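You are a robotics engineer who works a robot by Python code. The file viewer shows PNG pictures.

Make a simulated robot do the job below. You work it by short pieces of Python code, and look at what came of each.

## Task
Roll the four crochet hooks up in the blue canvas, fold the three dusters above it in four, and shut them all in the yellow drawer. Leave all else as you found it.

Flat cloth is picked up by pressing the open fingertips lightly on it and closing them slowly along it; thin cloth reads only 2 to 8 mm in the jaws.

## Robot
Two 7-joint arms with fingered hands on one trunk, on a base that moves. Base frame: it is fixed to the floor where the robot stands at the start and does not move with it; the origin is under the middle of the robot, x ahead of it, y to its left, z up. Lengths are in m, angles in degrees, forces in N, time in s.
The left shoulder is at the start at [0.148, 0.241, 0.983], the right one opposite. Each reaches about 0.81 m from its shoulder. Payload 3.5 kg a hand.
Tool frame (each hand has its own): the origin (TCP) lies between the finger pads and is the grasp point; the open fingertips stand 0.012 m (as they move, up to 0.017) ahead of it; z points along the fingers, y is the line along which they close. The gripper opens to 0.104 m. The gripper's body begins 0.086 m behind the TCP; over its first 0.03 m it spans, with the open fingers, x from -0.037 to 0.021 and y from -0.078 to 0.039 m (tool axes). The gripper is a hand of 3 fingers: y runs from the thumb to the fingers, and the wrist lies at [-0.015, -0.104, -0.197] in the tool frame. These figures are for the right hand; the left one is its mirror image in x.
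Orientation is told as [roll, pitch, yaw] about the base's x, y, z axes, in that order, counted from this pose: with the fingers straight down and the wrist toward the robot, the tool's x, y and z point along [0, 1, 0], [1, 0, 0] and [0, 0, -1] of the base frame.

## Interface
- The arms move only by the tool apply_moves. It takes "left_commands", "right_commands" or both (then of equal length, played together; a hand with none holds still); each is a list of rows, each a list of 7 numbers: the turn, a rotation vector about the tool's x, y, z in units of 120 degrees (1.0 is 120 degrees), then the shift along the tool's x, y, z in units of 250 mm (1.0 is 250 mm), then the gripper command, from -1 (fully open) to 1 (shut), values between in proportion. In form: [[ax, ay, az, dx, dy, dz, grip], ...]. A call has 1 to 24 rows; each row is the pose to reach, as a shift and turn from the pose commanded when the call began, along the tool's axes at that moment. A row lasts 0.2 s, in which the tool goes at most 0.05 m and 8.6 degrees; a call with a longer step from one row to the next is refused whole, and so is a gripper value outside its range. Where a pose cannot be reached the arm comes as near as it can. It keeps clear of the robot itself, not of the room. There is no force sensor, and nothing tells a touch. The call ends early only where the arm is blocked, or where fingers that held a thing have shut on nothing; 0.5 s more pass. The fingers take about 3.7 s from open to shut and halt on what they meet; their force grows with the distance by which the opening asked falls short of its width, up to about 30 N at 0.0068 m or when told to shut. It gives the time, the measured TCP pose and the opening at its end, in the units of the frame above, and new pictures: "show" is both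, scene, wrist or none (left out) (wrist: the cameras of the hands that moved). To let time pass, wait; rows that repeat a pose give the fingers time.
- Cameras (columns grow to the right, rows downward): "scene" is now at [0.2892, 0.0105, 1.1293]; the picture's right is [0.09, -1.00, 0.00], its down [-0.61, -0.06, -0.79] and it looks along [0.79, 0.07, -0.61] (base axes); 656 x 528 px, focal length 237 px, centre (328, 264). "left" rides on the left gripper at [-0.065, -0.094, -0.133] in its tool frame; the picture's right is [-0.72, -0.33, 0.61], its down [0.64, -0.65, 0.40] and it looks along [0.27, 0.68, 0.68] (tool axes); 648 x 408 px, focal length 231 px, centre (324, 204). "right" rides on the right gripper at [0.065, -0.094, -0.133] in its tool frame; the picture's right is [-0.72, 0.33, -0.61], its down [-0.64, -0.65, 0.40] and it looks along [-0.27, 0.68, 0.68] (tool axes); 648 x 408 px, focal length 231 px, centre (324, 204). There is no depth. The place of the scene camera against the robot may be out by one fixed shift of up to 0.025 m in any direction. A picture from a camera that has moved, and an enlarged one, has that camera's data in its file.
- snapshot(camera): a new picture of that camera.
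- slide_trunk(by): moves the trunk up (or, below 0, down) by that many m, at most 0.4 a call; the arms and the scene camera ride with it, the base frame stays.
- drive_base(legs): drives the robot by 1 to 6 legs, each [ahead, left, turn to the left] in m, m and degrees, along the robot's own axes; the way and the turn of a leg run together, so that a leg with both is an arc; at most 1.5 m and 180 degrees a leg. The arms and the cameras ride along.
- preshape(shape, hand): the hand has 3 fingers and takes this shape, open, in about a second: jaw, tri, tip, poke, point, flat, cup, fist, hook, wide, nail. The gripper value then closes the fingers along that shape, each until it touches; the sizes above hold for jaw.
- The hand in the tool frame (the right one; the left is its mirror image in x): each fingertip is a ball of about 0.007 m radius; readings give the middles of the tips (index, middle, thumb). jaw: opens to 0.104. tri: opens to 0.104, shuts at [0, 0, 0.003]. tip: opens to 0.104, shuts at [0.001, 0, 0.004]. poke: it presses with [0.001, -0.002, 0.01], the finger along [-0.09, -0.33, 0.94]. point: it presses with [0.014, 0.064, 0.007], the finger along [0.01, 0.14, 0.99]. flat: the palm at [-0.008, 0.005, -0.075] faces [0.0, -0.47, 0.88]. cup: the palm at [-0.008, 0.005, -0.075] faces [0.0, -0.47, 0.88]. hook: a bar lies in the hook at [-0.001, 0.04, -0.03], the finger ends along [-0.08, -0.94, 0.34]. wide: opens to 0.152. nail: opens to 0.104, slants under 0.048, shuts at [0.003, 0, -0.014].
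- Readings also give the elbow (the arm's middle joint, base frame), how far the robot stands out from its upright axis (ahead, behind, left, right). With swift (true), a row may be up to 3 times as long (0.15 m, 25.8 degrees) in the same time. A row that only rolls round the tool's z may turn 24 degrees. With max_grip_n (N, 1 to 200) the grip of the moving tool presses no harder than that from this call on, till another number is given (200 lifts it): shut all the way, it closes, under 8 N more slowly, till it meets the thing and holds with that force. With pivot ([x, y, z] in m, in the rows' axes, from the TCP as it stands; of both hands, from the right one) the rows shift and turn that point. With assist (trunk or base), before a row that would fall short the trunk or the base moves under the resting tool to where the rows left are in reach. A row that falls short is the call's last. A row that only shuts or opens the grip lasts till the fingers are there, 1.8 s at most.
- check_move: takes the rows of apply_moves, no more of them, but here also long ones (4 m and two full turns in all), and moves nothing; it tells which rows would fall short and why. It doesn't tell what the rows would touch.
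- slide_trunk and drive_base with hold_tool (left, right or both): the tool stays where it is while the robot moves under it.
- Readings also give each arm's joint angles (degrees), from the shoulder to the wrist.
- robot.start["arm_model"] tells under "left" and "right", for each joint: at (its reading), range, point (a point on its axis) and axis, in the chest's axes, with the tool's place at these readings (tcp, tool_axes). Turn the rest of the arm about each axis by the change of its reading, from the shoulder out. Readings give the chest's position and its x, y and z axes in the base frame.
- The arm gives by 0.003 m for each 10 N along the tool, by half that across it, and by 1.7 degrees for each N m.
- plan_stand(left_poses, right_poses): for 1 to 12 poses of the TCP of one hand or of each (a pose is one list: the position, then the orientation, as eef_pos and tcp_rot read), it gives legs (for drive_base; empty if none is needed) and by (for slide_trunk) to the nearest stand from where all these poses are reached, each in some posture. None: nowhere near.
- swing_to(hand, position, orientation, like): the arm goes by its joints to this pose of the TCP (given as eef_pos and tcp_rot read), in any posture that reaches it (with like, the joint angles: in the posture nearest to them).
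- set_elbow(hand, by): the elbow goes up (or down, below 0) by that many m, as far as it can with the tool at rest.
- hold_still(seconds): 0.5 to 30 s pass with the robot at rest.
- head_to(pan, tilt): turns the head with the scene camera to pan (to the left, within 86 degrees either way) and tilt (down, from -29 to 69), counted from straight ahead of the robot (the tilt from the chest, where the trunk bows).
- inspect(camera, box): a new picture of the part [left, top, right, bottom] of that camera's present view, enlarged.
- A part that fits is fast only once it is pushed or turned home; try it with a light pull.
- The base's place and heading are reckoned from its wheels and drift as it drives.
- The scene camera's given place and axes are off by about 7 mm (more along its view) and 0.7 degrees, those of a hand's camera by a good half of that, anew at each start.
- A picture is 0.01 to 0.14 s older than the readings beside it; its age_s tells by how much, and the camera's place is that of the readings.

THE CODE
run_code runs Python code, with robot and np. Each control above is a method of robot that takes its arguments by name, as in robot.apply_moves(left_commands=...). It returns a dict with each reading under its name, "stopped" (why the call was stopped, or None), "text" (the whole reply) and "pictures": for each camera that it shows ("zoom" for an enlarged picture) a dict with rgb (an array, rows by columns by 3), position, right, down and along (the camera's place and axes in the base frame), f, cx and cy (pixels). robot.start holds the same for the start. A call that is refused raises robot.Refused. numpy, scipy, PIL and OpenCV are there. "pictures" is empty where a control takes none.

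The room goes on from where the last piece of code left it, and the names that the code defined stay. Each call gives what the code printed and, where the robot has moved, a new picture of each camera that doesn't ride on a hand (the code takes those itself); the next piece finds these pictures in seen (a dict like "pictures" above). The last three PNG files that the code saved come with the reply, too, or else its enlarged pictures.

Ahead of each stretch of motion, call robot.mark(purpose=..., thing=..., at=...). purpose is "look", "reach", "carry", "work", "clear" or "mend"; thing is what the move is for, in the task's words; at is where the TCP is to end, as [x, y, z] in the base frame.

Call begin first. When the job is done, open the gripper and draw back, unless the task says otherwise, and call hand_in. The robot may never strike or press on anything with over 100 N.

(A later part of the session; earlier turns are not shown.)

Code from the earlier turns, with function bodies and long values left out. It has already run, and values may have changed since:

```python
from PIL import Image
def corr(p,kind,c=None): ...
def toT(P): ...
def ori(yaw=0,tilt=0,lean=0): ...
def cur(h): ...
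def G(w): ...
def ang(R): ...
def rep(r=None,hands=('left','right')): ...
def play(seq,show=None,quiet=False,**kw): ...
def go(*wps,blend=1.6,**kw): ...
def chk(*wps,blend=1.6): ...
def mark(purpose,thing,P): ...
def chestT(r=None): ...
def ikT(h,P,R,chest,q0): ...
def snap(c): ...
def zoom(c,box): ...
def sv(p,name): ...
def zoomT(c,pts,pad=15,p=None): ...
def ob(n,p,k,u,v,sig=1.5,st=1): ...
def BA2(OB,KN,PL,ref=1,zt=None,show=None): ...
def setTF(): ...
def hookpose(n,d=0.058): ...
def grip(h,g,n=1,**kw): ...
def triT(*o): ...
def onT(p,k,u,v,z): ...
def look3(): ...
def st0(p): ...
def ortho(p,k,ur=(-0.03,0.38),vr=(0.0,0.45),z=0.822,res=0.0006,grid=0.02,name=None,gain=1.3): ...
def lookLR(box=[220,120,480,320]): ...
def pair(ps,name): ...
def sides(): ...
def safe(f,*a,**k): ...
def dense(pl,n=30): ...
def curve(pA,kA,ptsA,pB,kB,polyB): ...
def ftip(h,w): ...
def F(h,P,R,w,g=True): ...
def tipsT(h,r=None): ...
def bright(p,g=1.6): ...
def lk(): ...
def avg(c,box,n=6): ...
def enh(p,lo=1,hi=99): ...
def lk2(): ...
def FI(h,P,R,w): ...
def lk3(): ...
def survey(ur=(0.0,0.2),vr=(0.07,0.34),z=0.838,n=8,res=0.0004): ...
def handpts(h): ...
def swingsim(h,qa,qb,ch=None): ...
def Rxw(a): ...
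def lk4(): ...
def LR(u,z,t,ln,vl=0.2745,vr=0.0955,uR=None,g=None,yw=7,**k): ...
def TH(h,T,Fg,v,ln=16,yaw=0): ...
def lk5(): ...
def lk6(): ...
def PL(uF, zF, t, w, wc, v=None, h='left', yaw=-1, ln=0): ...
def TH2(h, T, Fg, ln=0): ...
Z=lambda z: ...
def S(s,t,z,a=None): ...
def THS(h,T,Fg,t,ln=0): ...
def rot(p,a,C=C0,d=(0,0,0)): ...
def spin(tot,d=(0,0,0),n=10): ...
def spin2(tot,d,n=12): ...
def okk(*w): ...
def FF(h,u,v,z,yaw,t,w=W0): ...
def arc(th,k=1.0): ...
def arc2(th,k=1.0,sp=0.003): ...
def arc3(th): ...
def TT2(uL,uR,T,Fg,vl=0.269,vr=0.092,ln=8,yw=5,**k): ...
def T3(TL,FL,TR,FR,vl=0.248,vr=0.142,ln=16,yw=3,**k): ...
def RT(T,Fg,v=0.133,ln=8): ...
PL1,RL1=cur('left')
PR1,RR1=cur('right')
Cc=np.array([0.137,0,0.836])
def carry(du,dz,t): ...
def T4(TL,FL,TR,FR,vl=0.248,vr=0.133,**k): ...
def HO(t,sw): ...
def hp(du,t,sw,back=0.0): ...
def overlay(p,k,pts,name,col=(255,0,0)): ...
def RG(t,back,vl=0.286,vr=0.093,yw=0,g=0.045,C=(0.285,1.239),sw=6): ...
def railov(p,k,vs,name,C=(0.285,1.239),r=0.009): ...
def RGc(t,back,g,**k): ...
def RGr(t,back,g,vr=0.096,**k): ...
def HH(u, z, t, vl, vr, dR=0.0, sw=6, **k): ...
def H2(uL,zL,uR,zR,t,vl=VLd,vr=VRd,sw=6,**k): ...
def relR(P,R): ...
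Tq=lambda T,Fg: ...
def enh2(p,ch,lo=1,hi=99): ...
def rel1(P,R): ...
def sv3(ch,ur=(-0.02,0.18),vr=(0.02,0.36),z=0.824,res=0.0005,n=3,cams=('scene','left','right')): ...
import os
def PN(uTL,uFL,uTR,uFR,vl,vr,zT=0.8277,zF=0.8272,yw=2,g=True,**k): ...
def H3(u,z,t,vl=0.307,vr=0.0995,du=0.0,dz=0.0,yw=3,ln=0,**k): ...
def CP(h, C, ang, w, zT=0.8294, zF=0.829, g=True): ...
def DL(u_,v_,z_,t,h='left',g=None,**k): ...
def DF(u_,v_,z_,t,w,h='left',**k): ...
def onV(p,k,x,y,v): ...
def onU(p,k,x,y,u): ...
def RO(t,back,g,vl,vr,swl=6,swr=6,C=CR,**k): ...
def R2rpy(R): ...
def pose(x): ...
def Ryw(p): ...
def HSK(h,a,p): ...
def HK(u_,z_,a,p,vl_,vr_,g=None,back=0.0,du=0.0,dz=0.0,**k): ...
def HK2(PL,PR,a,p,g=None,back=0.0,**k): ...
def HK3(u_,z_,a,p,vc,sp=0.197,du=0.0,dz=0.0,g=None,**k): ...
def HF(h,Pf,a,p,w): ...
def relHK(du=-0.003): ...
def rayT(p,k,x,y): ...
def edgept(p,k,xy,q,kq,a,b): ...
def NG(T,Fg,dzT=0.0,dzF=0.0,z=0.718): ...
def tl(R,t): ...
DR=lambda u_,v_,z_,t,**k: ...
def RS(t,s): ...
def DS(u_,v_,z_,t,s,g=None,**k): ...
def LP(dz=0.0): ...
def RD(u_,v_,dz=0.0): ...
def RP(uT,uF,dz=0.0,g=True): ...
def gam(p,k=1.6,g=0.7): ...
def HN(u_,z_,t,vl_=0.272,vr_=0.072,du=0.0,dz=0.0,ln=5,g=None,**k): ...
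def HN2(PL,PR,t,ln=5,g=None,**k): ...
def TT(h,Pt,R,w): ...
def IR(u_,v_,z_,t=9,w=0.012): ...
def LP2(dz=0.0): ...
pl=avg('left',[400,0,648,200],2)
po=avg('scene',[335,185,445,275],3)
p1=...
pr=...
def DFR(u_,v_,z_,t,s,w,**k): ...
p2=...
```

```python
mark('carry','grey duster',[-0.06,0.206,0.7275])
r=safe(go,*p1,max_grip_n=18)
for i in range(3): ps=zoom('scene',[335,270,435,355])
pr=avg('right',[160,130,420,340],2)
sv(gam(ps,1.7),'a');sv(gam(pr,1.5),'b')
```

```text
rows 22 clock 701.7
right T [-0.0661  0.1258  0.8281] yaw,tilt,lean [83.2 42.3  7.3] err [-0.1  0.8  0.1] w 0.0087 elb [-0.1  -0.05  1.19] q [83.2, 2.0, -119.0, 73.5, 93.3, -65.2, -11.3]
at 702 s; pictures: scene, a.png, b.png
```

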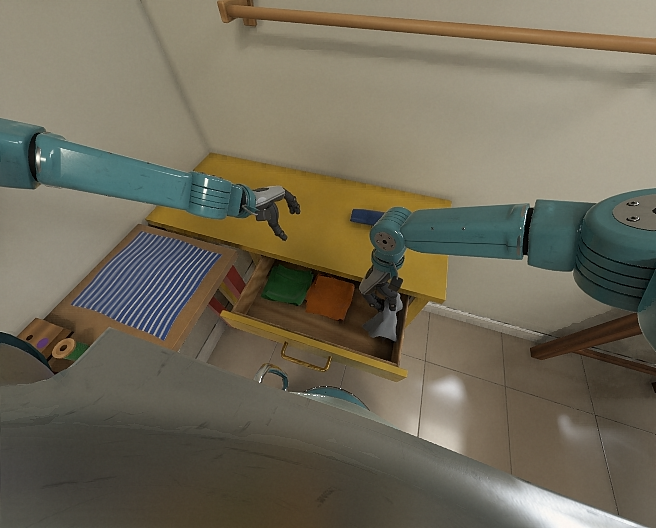

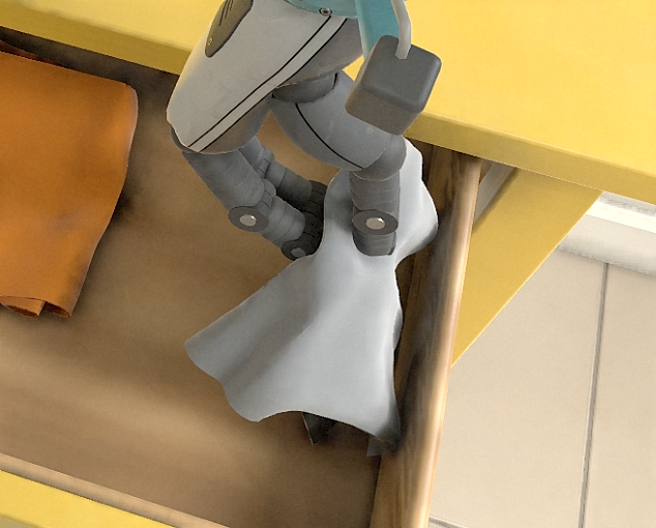

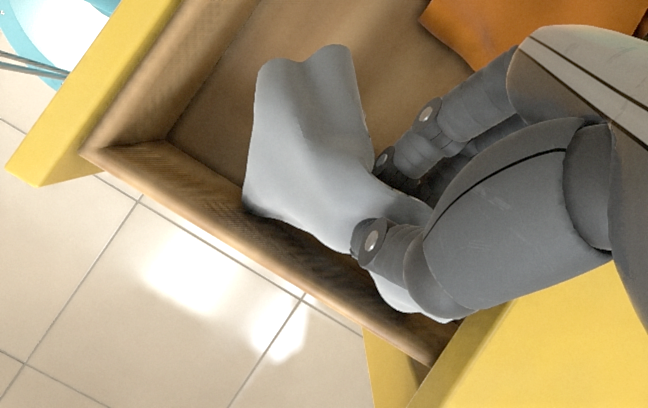

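```python
p1=[DS(-0.065,0.125,0.812,43,9,v=0.006),DS(-0.064,0.15,0.80,43,8,v=0.009),DS(-0.062,0.176,0.783,43,7,v=0.011),DS(-0.061,0.196,0.758,42,6,v=0.011)]
if okk(*p1,DS(-0.06,0.208,0.7275,42,5)):
    r=safe(go,*p1,max_grip_n=18)
    ps=avg('scene',[315,265,435,360],3)
    pr=avg('right',[130,100,420,360],2)
    sv(gam(ps,1.7),'a');sv(gam(pr,1.5),'b')
```

```text
14 right hand would fall short: row 14 (row 14: the arm would meet the robot's body; short by 0.009 m and 0.0 degrees; the last pose is in reach with the trunk moved by -0.1 m; with assist the robot looks for a place from which the rows are in reach)
right fingertips at the last pose, as now bent (base frame): [[0.551, 0.002, 0.718], [0.569, -0.001, 0.718], [0.556, -0.008, 0.73]]
at 702 s; pictures: scene
```

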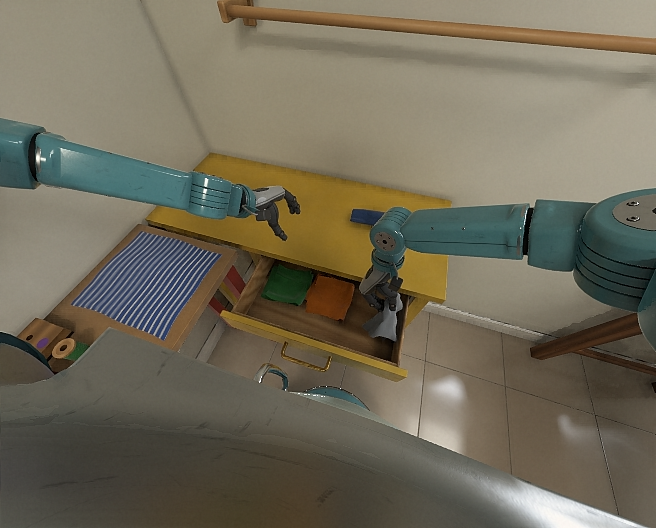

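```python
p1=[DS(-0.065,0.125,0.812,43,9,v=0.006),DS(-0.064,0.15,0.80,42,7,v=0.009),DS(-0.062,0.176,0.783,41,5,v=0.011),DS(-0.061,0.196,0.758,39,3,v=0.011)]
if okk(*p1,DS(-0.06,0.209,0.7275,37,1)):
    r=safe(go,*p1,max_grip_n=18)
    ps=avg('scene',[315,265,435,360],3)
    pr=avg('right',[130,100,420,360],2)
    sv(gam(ps,1.7),'a');sv(gam(pr,1.5),'b')
```

```text
rows 14 clock 705.0
right T [-0.061   0.197   0.7583] yaw,tilt,lean [88.2 38.9  2.5] err [0.  1.  0.3] w 0.0087 elb [-0.15  0.02  1.1 ] q [62.6, -9.8, -102.4, 49.8, 69.7, -68.5, -21.0]
at 705 s; pictures: scene, a.png, b.png
```

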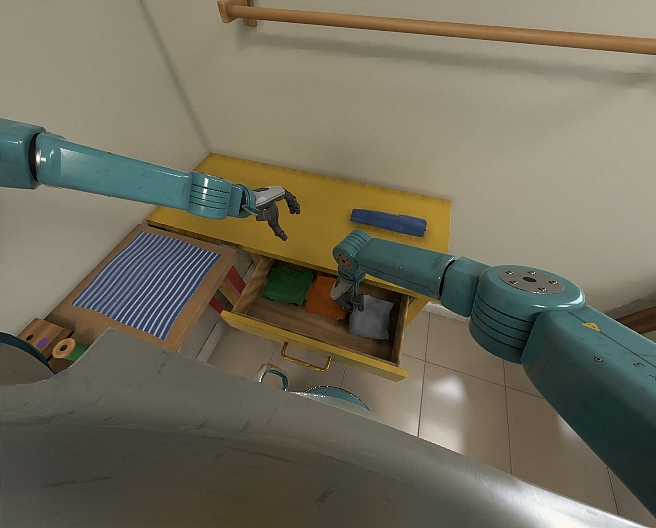

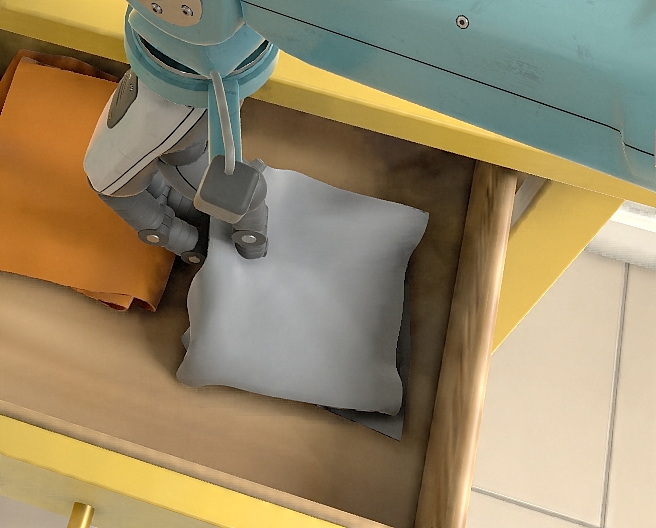

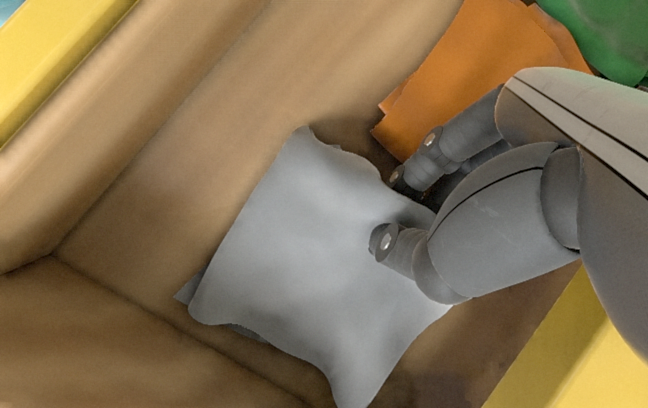

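```python
p1=[DS(-0.06,0.204,0.742,38,2,v=0.009),DS(-0.06,0.207,0.731,37,1,v=0.007)]
Pq,Rq,_=p1[-1]['R'];f0=Pq+Rq@ftip('right',0.009);print(f0)
p2=[DFR(f0[0],f0[1]+0.003,0.7225,34,0,0.018,gv=0.12,v=0.005),DFR(f0[0],f0[1]+0.03,0.731,20,0,0.026,v=0.008),DFR(f0[0],f0[1]+0.058,0.734,12,-2,0.028,v=0.01),DFR(f0[0]-0.005,f0[1]+0.055,0.775,4,-4,0.034,v=0.02),DFR(f0[0]-0.01,f0[1]+0.02,0.87,-6,-6,0.045,v=0.035)]
if okk(*p1,*p2):
    r=safe(go,*p1,max_grip_n=18)
    mark('clear','grey duster',p2[-1]['R'][0])
    r=safe(go,*p2)
    ps=avg('scene',[240,250,420,380],4);pr=snap('right')
    sv(gam(ps,1.7),'a');sv(gam(pr,1.4),'c')
    ortho(gam(ps,1.6),'scene',ur=(-0.21,0.06),vr=(0.05,0.54),z=0.712,res=0.0006,name='b',gain=1)
```

```text
[-0.0576  0.2138  0.7209]
rows 6 clock 706.7
right T [-0.06    0.2073  0.731 ] yaw,tilt,lean [89.4 37.2  1. ] err [ 0.   0.3 -0. ] w 0.0087 elb [-0.17  0.03  1.08] q [56.4, -12.7, -96.1, 42.2, 61.4, -66.0, -26.3]
rows 15 clock 710.1
right T [-0.0706  0.205   0.8713] yaw,tilt,lean [89.1 -6.  -6. ] err [-0.1  1.   0.7] w 0.0433 elb [-0.18 -0.18  1.08] q [54.4, 28.0, -80.0, 103.2, 63.0, -45.6, -22.9]
at 710 s; pictures: scene, a.png, c.png, b.png
```

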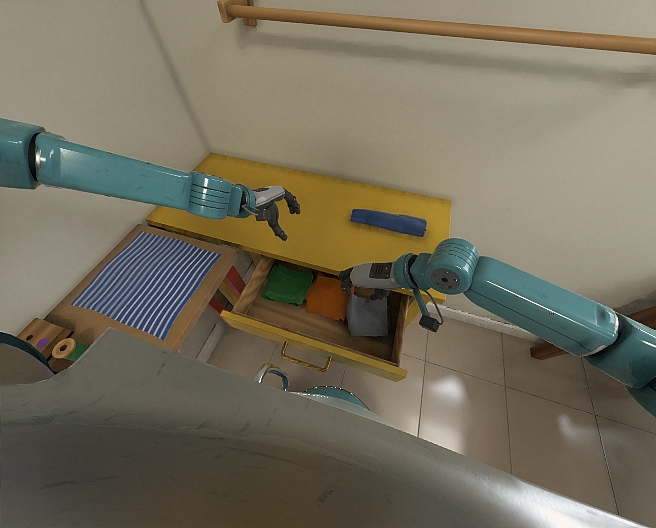

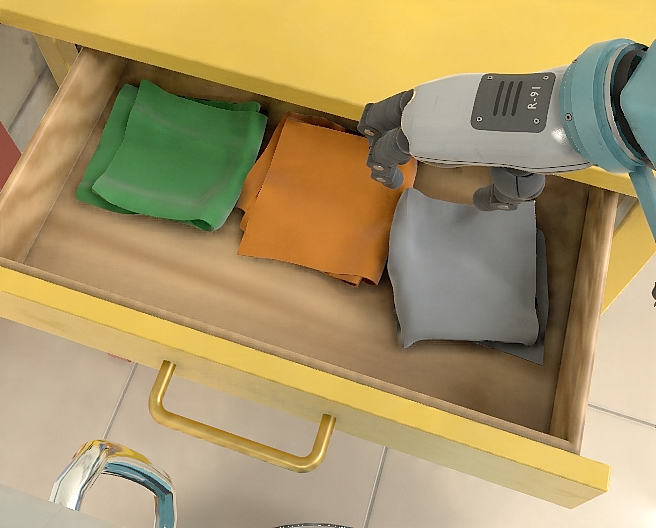

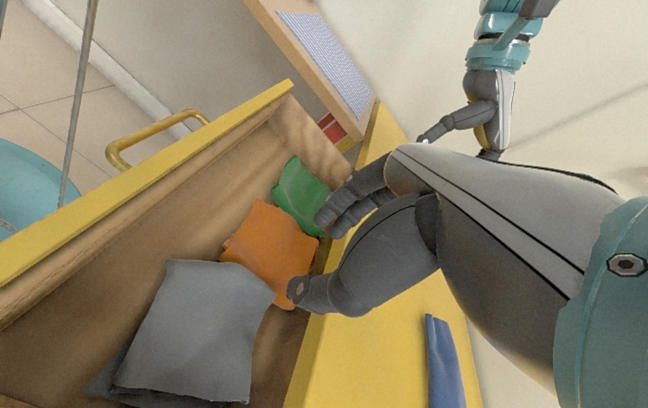

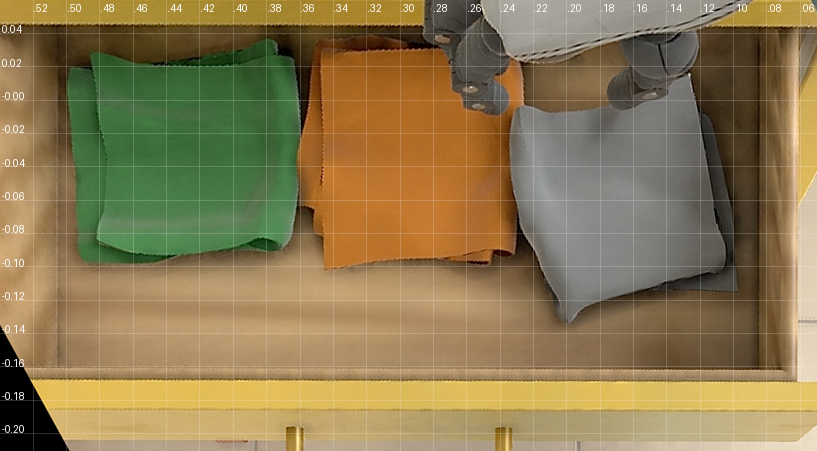

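```python
ps=avg('scene',[335,280,425,352],6);zr=avg('right',[60,240,300,408],4)
sv(gam(ps,1.9,0.6),'a');sv(gam(zr,1.8,0.6),'b')
```

```text
at 710 s; pictures: a.png, b.png
```

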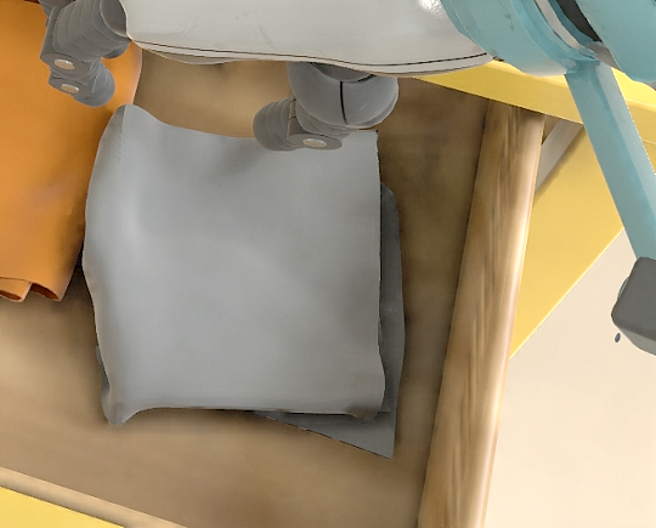

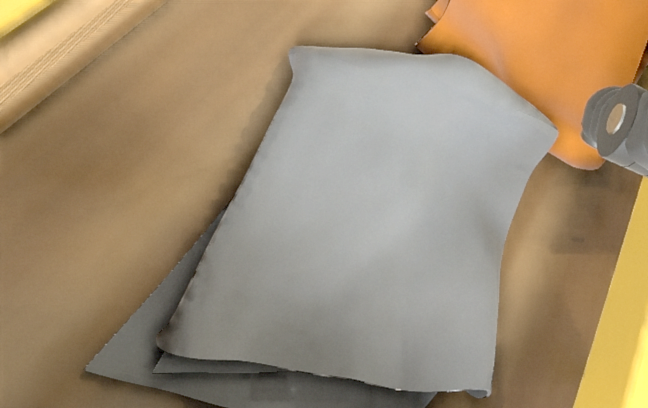

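```python
for k,(a_,b_) in dict(bottom=((392,457),(85,370)),third=((389,412),(153,372)),topcurl=((378,414),(160,346)),farR=((377,132),(489,393)),foldnear=((117,423),(291,49)),foldfar=((127,106),(557,130)),foldmid=((84,250),(450,55))).items():
    X,e=triT((ps,'scene',*a_),(zr,'right',*b_));print(k,X.round(3),e)
pb=avg('scene',[340,190,440,260],4);zr2=zoomT('right',[[0.17,0.07,0.82],[0.25,0.07,0.85],[0.17,0.3,0.82],[0.25,0.3,0.85]]);zl=zoomT('left',[[0.17,0.07,0.82],[0.25,0.07,0.85],[0.17,0.3,0.82],[0.25,0.3,0.85]])
sv(gam(pb,1.6),'a');sv(gam(zl,1.5),'b');sv(gam(zr2,1.4),'c')
```

```text
bottom [-0.114  0.098  0.714] [0.0001, 0.0001]
third [-0.099  0.103  0.717] [0.0002, 0.0002]
topcurl [-0.104  0.108  0.725] [0.0004, 0.0004]
farR [0.001 0.13  0.74 ] [0.0001, 0.0001]
foldnear [-0.134  0.199  0.719] [0.0001, 0.0001]
foldfar [-0.018  0.227  0.741] [0.0002, 0.0002]
foldmid [-0.082  0.227  0.738] [0.0014, 0.0014]
at 710 s; pictures: a.png, b.png, c.png
```

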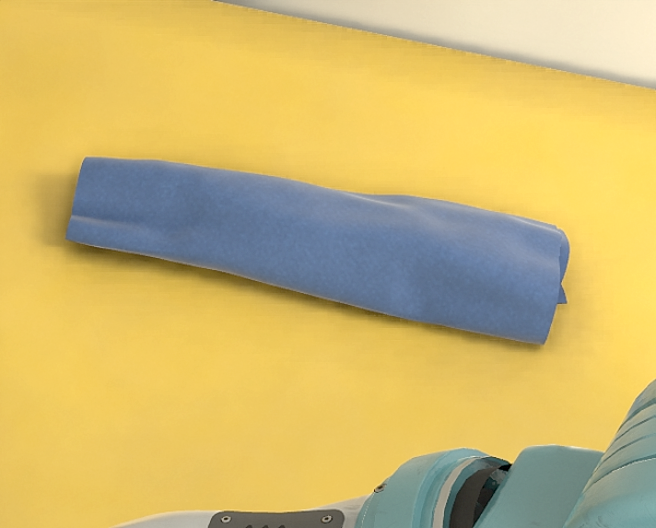

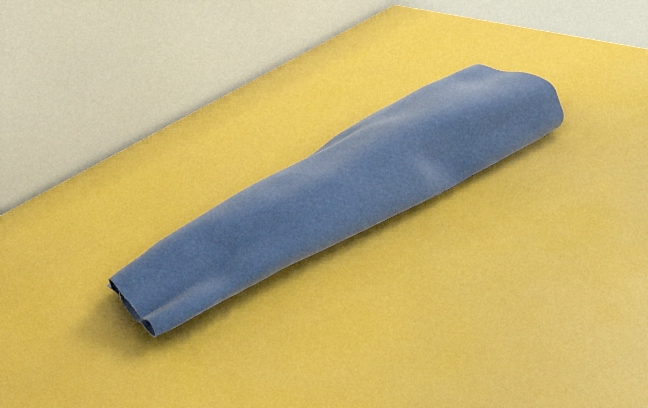

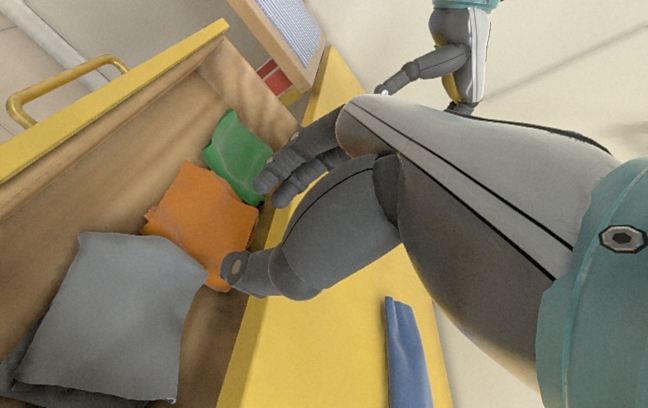

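```python
def PT(dv=0.0,z=0.7185,du=0.0):return TH2('right',(-0.026+du,0.139+dv,z),(-0.034+du,0.207+dv,z+0.002),ln=-15)
a=PT();print(a[0],ang(a[1]),a[2])
t1=dict(R=(PT(z=0.765)[0]+[-0.012,0,0],a[1],a[2]),v=0.03)
t2=dict(R=PT(z=0.738),v=0.012);t3=dict(R=PT(),v=0.006);t4=dict(R=PT(-0.012,du=0.003),v=0.004)
t5=dict(R=PT(-0.012,z=0.745),v=0.008)
t6=dict(R=([-0.06,0.14,0.865],ori(65,-5,3),G(0.065)),w=8.2)
t7=dict(R=([0.05,0.11,0.91],ori(25,-5,6),G(0.075)),w=8.2)
if okk(t1,t2,t3,t4,t5,t6,t7):
    mark('work','grey duster',t4['R'][0])
    r=safe(go,t1,t2,t3,t4,max_grip_n=200);print(tipsT('right').round(4))
    mark('clear','grey duster',t7['R'][0])
    r=safe(go,t5,t6,t7)
    ps=avg('scene',[240,250,420,380],4);pr=snap('right')
    sv(gam(ps,1.7),'a');sv(gam(pr,1.4),'c')
    ortho(gam(ps,1.6),'scene',ur=(-0.21,0.06),vr=(0.05,0.54),z=0.712,res=0.0006,name='b',gain=1)
```

```text
[-0.0312  0.173   0.7229] [ 96.7  -2.6 -15. ] -0.038466758422966985
rows 15 clock 713.5
right T [-0.0283  0.1619  0.7245] yaw,tilt,lean [ 96.6  -2.4 -15. ] err [-0.1  0.9  1.6] w 0.0536 elb [-0.2  -0.15  1.05] q [47.0, 22.2, -85.0, 72.3, 80.3, -29.2, -66.9]
[[-0.0374  0.1948  0.7205]
 [-0.0212  0.1975  0.7245]
 [-0.0221  0.1276  0.7205]]
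rows 15 clock 716.9
right T [0.0505 0.1103 0.9107] yaw,tilt,lean [24.7 -4.9  6. ] err [0.5 0.3 0.7] w 0.0749 elb [-0.21 -0.2   1.06] q [44.9, 30.8, -57.7, 104.9, 30.2, -62.7, 38.6]
at 717 s; pictures: scene, a.png, c.png, b.png
```

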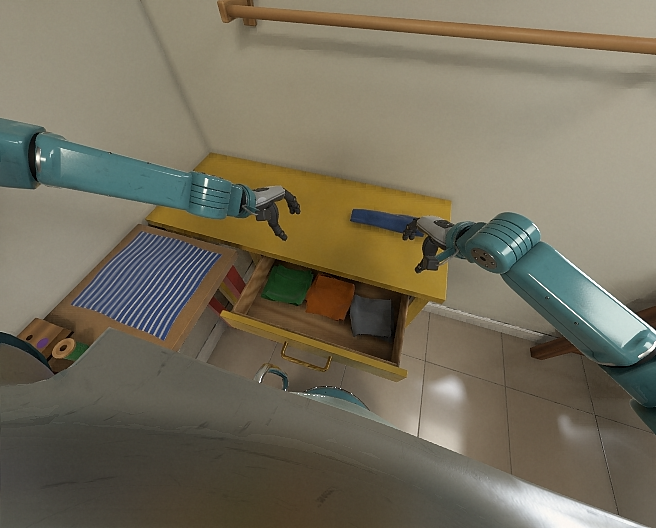

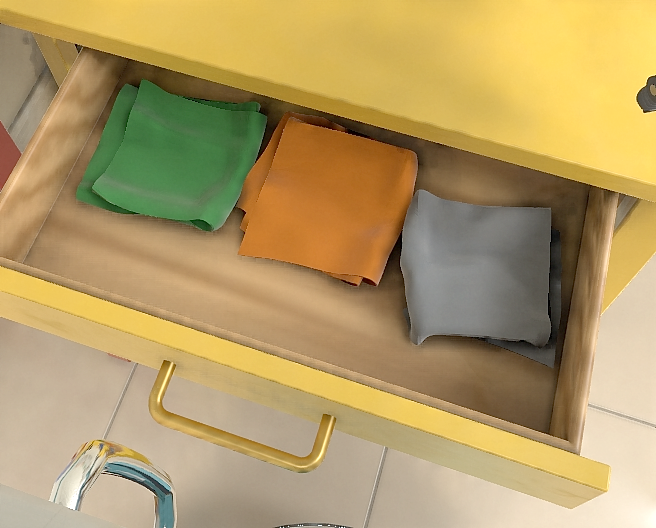

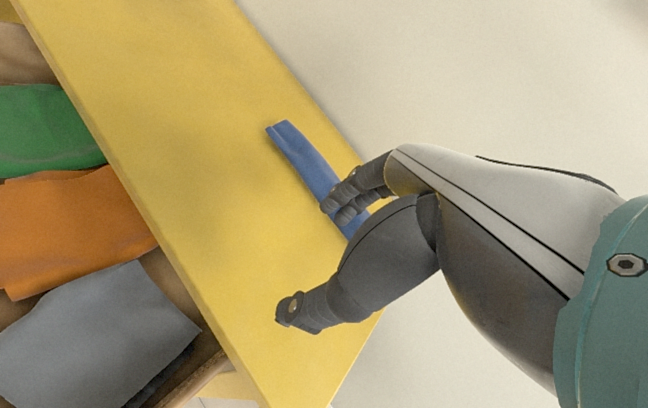

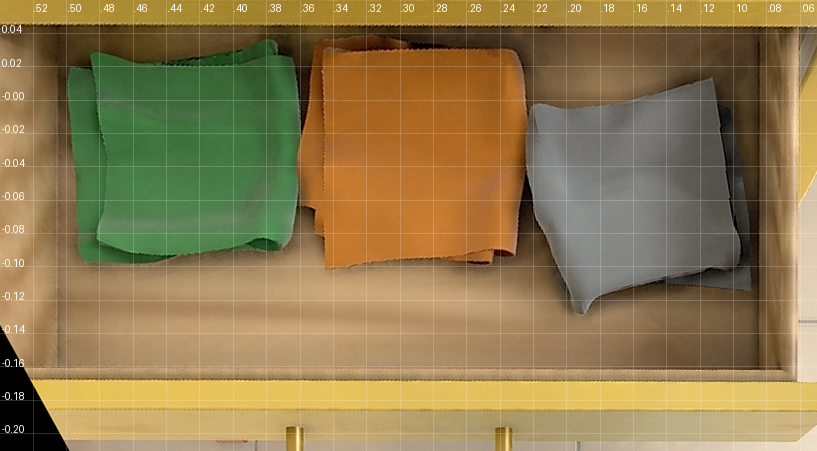

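```python
print('farR',triT((ps,'scene',551,207),(pr,'right',200,329)),'foldfar',triT((ps,'scene',420,191),(pr,'right',139,261)))
print(PL1,ang(RL1),PR1,ang(RR1),Cc)
ims=[]
pts=[[0.16,0.05,0.82],[0.26,0.05,0.85],[0.16,0.31,0.82],[0.26,0.31,0.85]]
zl=zoomT('left',pts);zr=zoomT('right',pts)
for p,k in((pb,'scene'),(zl,'left'),(zr,'right')):
    ortho(gam(p,1.5),k,ur=(0.15,0.27),vr=(0.04,0.33),z=0.828,res=0.0004,name='/tmp/t',gain=1,grid=0.01*2);ims.append(np.array(Image.open('/tmp/t.png')))
os.remove('/tmp/t.png');Image.fromarray(np.vstack(ims)).save('a.png')
print(toT(corr(zl,'left')['position']),toT(corr(zr,'right')['position']))
```

```text
farR (array([0.005 , 0.1167, 0.7321]), [0.0014, 0.0014]) foldfar (array([-0.0069,  0.2196,  0.7199]), [0.0008, 0.0008])
[0.1335 0.2481 0.837 ] [ -3.   -4.3 -16. ] [0.1391 0.1335 0.8313] [ 3.  -3.3  8. ] [0.137 0.    0.836]
[-0.0693  0.397   1.0645] [-0.0635  0.1125  1.038 ]
at 717 s; pictures: a.png
```

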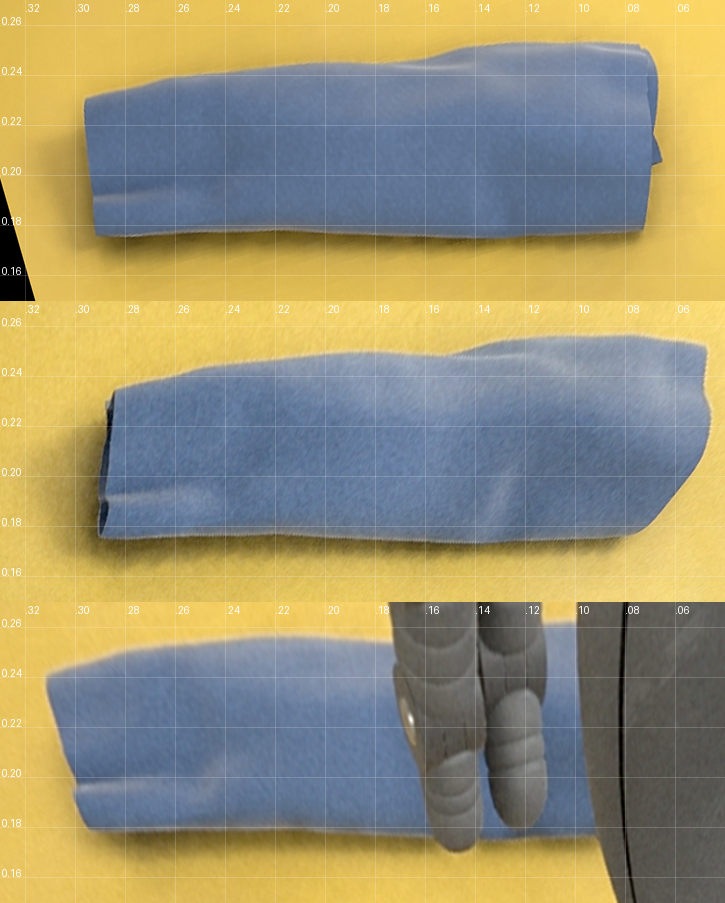

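```python
def RG4(wl,wr,dz=0.0,g=None,cl=0.203,cr=0.208,**k):
    sl=(wl+0.0145)/2;sr=(wr+0.0145)/2
    d=T4((cl-sl,0.8292+dz),(cl+sl,0.8315+dz),(cr-sr,0.8274+dz),(cr+sr,0.8287+dz),vl=0.246,vr=0.133,**k)
    if g is not None:
        for x in 'LR':d[x]=(d[x][0],d[x][1],g)
    return d
r1=RG4(0.074,0.082,0.075,cl=0.17,cr=0.175,v=0.035);r2=RG4(0.074,0.082,0.035,v=0.02);r3=RG4(0.074,0.082,0.0,v=0.009)
r4=RG4(0.026,0.036,gv=0.08)
if okk(r1,r2,r3,r4):
    mark('reach','canvas roll with the hooks',r3['R'][0])
    r=safe(go,r1,r2,r3,max_grip_n=12);print(tipsT('left').round(4),tipsT('right').round(4))
    pl=avg('left',[220,120,560,380],2);pr=avg('right',[90,120,430,380],2);pair([gam(pl,1.4),gam(pr,1.3)],'a')
```

```text
rows 15 clock 720.4
left T [0.2029 0.2478 0.8339] yaw,tilt,lean [ -0.9  -2.4 -14.9] err [-0.2  1.3  0.2] w 0.076 elb [-0.11  0.44  1.16] q [78.6, 8.3, -118.1, 45.6, 61.2, -21.6, 74.6]
right T [0.2086 0.1348 0.8325] yaw,tilt,lean [ 2.  -1.5  8.1] err [0.4 0.7 1. ] w 0.0813 elb [-0.14 -0.03  1.1 ] q [60.0, -2.1, -55.4, 33.4, 25.8, -41.1, 39.5]
[[0.2459 0.2404 0.8319]
 [0.2472 0.2569 0.8289]
 [0.1595 0.2474 0.8288]] [[0.2553 0.1425 0.8311]
 [0.2565 0.1259 0.8284]
 [0.1594 0.134  0.8288]]
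at 720 s; pictures: scene, a.png
```

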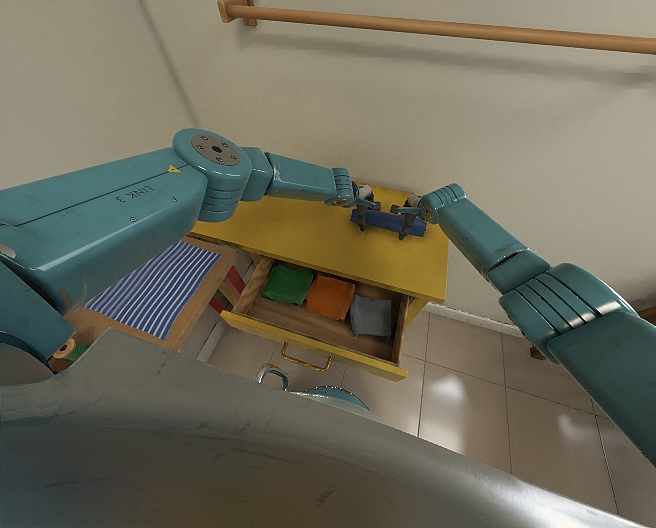

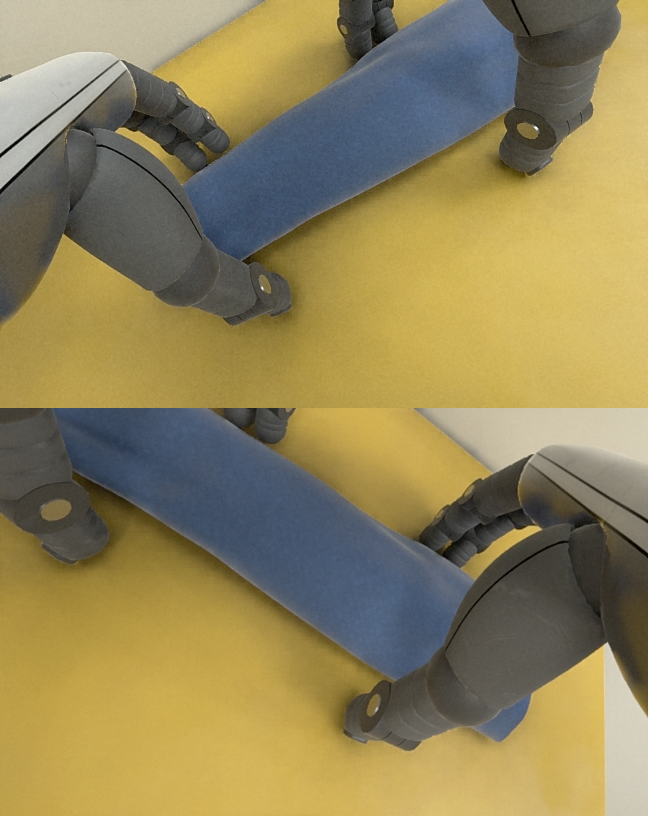

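```python
r4=RG4(0.022,0.034,gv=0.08)
r5=RG4(0.012,0.028,g=1,gv=0.12)
r=safe(go,r4,r5,dict(n=3),max_grip_n=12);print(tipsT('left').round(4),tipsT('right').round(4))
pl=avg('left',[220,120,560,380],2);pr=avg('right',[90,120,430,380],2);pair([gam(pl,1.4),gam(pr,1.3)],'a')
```

```text
rows 23 clock 725.1
left T [0.2029 0.2486 0.835 ] yaw,tilt,lean [ -1.1  -7.3 -15.2] err [0.  1.6 1.3] w 0.0198 elb [-0.12  0.45  1.16] q [76.4, 11.1, -113.7, 50.8, 38.6, -23.8, 91.8]
right T [0.2087 0.1343 0.8356] yaw,tilt,lean [ 2.  -3.6  7.9] err [0.7 1.2 4.1] w 0.0365 elb [-0.14 -0.04  1.1 ] q [59.9, 0.2, -60.7, 37.4, 25.3, -40.6, 45.4]
[[0.2183 0.2415 0.8353]
 [0.2202 0.2582 0.8314]
 [0.1911 0.2478 0.8322]] [[0.2335 0.1416 0.8336]
 [0.2363 0.1249 0.8313]
 [0.1833 0.1336 0.8308]]
at 726 s; pictures: scene, a.png
```

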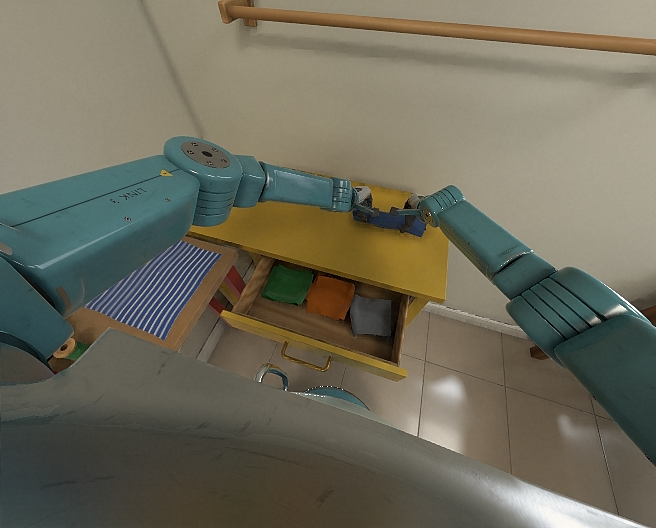

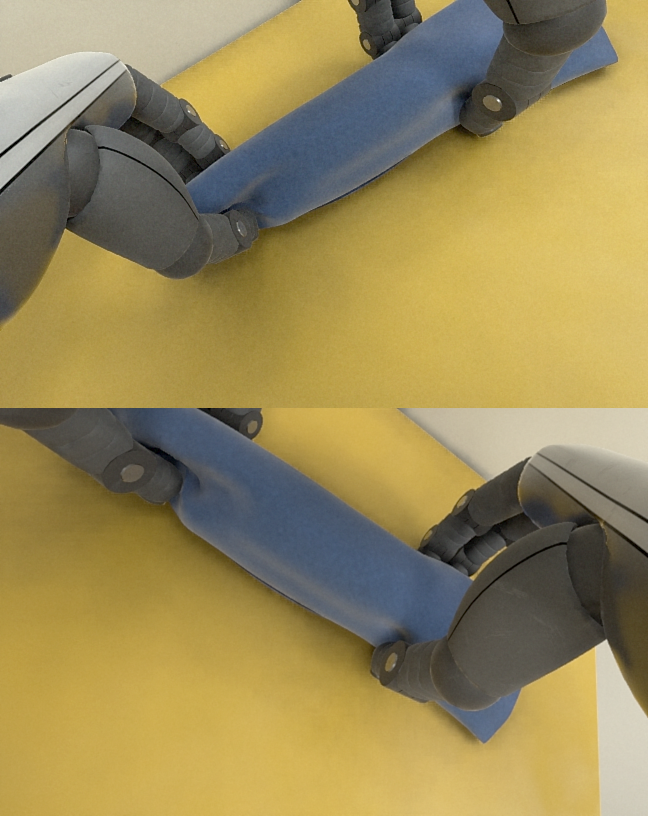

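```python
PL1,RL1=cur('left');PR1,RR1=cur('right');Cc=np.array([0.205,0,0.836])
def carry2(du,dv,dz,t,**k):
    d=carry(du,dz,t)
    return dict(**{x:(d[x][0]+[0,dv,0],d[x][1],None) for x in d},**k)
mark('carry','canvas roll with the hooks',[-0.135,0.285,0.72])
r=safe(go,carry2(-0.002,0,0.028,0,v=0.004),max_grip_n=12);print(tipsT('left').round(4),tipsT('right').round(4))
pl=avg('left',[220,120,560,380],2);pr=avg('right',[90,120,430,380],2);pair([gam(pl,1.4),gam(pr,1.3)],'a')
```

```text
rows 9 clock 728.4
left T [0.2014 0.2483 0.8621] yaw,tilt,lean [ -1.1  -7.1 -15.1] err [0.6 1.3 0.4] w 0.0103 elb [-0.11  0.47  1.17] q [79.7, 14.4, -112.5, 58.4, 38.9, -28.0, 91.8]
right T [0.2065 0.1336 0.8592] yaw,tilt,lean [ 1.8 -3.2  7.8] err [ 0.4  0.4 -0.3] w 0.0281 elb [-0.14 -0.05  1.1 ] q [59.8, 3.6, -59.9, 46.5, 24.8, -47.2, 46.9]
[[0.2139 0.2419 0.8621]
 [0.2123 0.258  0.8572]
 [0.1962 0.2466 0.8608]] [[0.2264 0.1402 0.8586]
 [0.2276 0.1236 0.8556]
 [0.1883 0.1336 0.8566]]
at 729 s; pictures: scene, a.png
```

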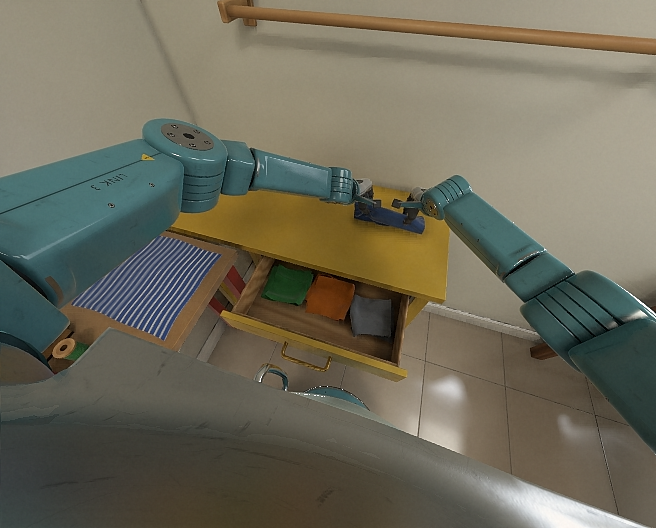

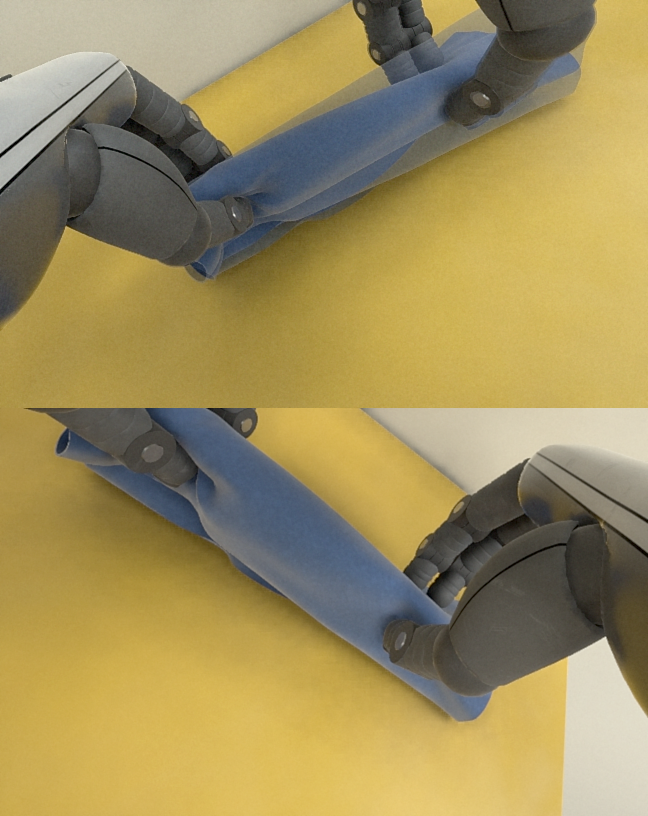

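```python
x=robot.snapshot(camera='left');print({k:x[k] for k in x if 'width' in k})
pl=avg('left',[220,100,580,380],2);pr=avg('right',[70,100,430,380],2);pair([gam(pl,1.4),gam(pr,1.3)],'a')
pb=avg('scene',[335,175,445,260],4);sv(gam(pb,1.6),'b')
```

```text
{}
at 729 s; pictures: a.png, b.png
```

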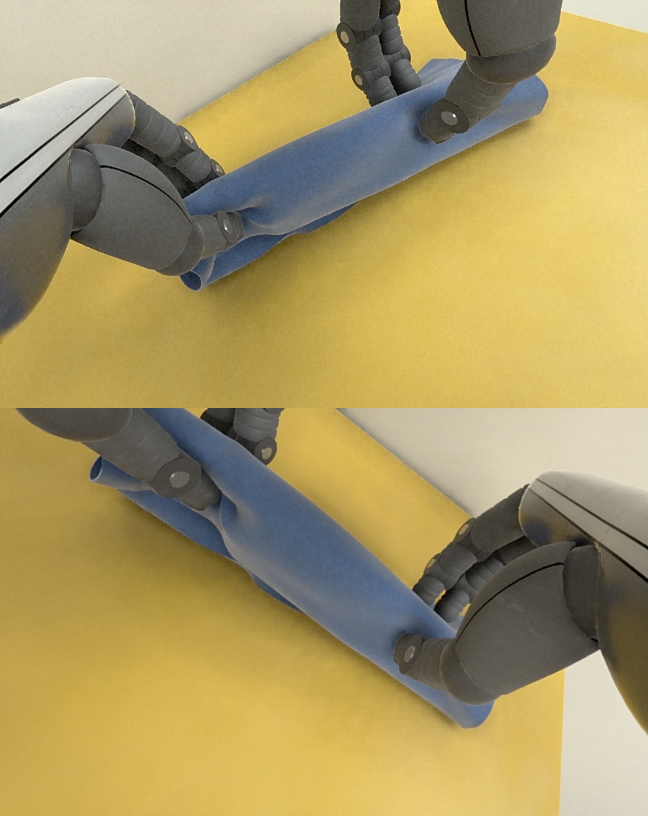

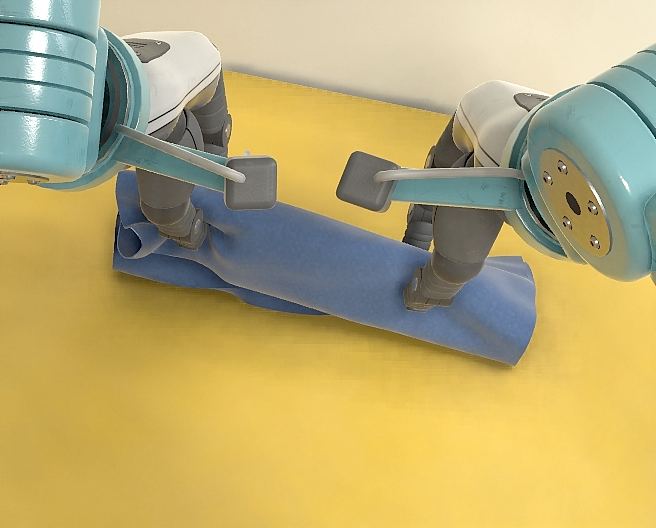

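```python
def RR4(w,dz=0.0,v_=0.15,c=0.206,ln=11,g=None):
    s=(w+0.0145)/2;a=TH('right',(c-s,0.8274+dz),(c+s,0.829+dz),v_,ln=ln,yaw=2)
    return a if g is None else (a[0],a[1],g)
RLb=Rxw(-6)@RL1
s1=dict(R=RR4(0.078,0.032,0.14),L=(PL1+[-0.002,0,0.036],RLb,None),gv=0.11)
s2=dict(R=RR4(0.078,0.0),L=(PL1+[-0.002,-0.002,0.042],RLb,None),v=0.008)
if okk(s1,s2,dict(R=RR4(0.02))):
    mark('mend','canvas roll with the hooks',s2['R'][0])
    r=safe(go,s1,s2,max_grip_n=12);print(tipsT('right').round(4))
    pl=avg('left',[220,100,580,380],2);pr=avg('right',[70,100,430,380],2);pair([gam(pl,1.4),gam(pr,1.3)],'a')
    pb=avg('scene',[335,175,445,260],4);sv(gam(pb,1.6),'b')
```

```text
rows 20 clock 733.6
left T [0.201  0.2461 0.8756] yaw,tilt,lean [ -0.9  -7.2 -20.8] err [ 0.1  1.1 -0.1] w 0.0068 elb [-0.12  0.48  1.17] q [79.4, 17.5, -109.8, 61.0, 38.5, -24.9, 93.3]
right T [0.2064 0.1511 0.833 ] yaw,tilt,lean [ 2.1 -1.7 11. ] err [0.3 0.3 1.4] w 0.0779 elb [-0.14 -0.02  1.11] q [61.7, -2.1, -63.3, 32.1, 32.9, -37.5, 43.2]
[[0.2528 0.1586 0.8318]
 [0.2533 0.1422 0.8292]
 [0.1579 0.1505 0.8285]]
at 734 s; pictures: scene, a.png, b.png
```

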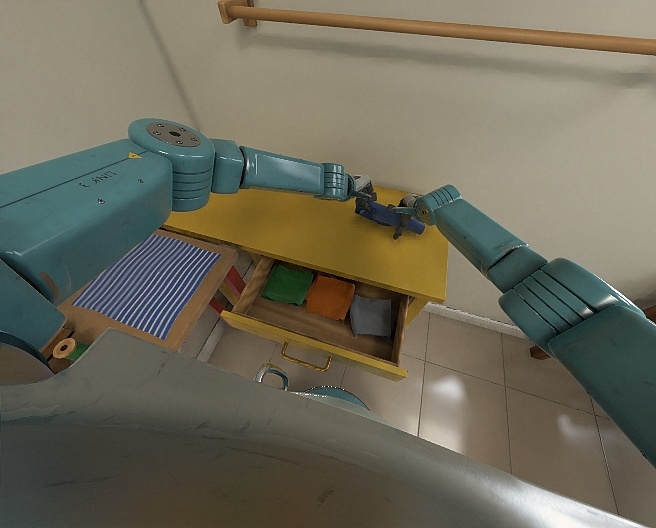

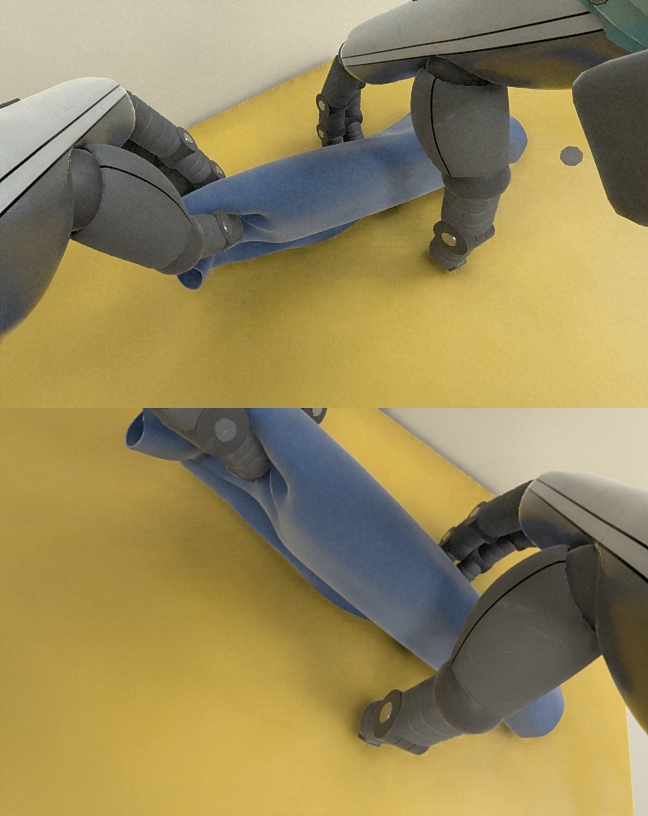

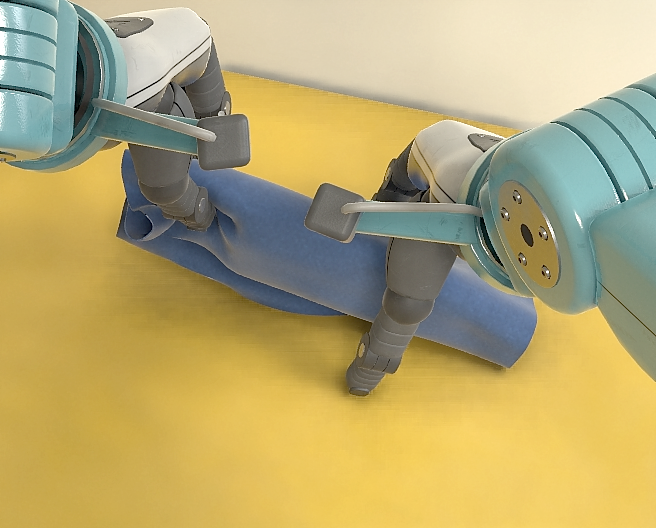

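```python
r=safe(go,dict(R=RR4(0.03),gv=0.08),dict(R=RR4(0.022,0.0005,g=1),gv=0.12),dict(n=3),max_grip_n=12);print(tipsT('right').round(4))
pl=avg('left',[220,100,580,380],2);pr=avg('right',[70,100,430,380],2);pair([gam(pl,1.4),gam(pr,1.3)],'a')
pb=avg('scene',[335,175,445,260],4);sv(gam(pb,1.6),'b')
```

```text
rows 21 clock 738.6
right T [0.2065 0.1502 0.8325] yaw,tilt,lean [ 1.9 -4.2 10.9] err [0.5 0.4 0.4] w 0.0133 elb [-0.14 -0.03  1.1 ] q [60.0, -0.1, -64.1, 37.1, 27.3, -37.6, 49.1]
[[0.2183 0.1556 0.8309]
 [0.2198 0.1405 0.8279]
 [0.1989 0.1504 0.8308]]
at 739 s; pictures: scene, a.png, b.png
```

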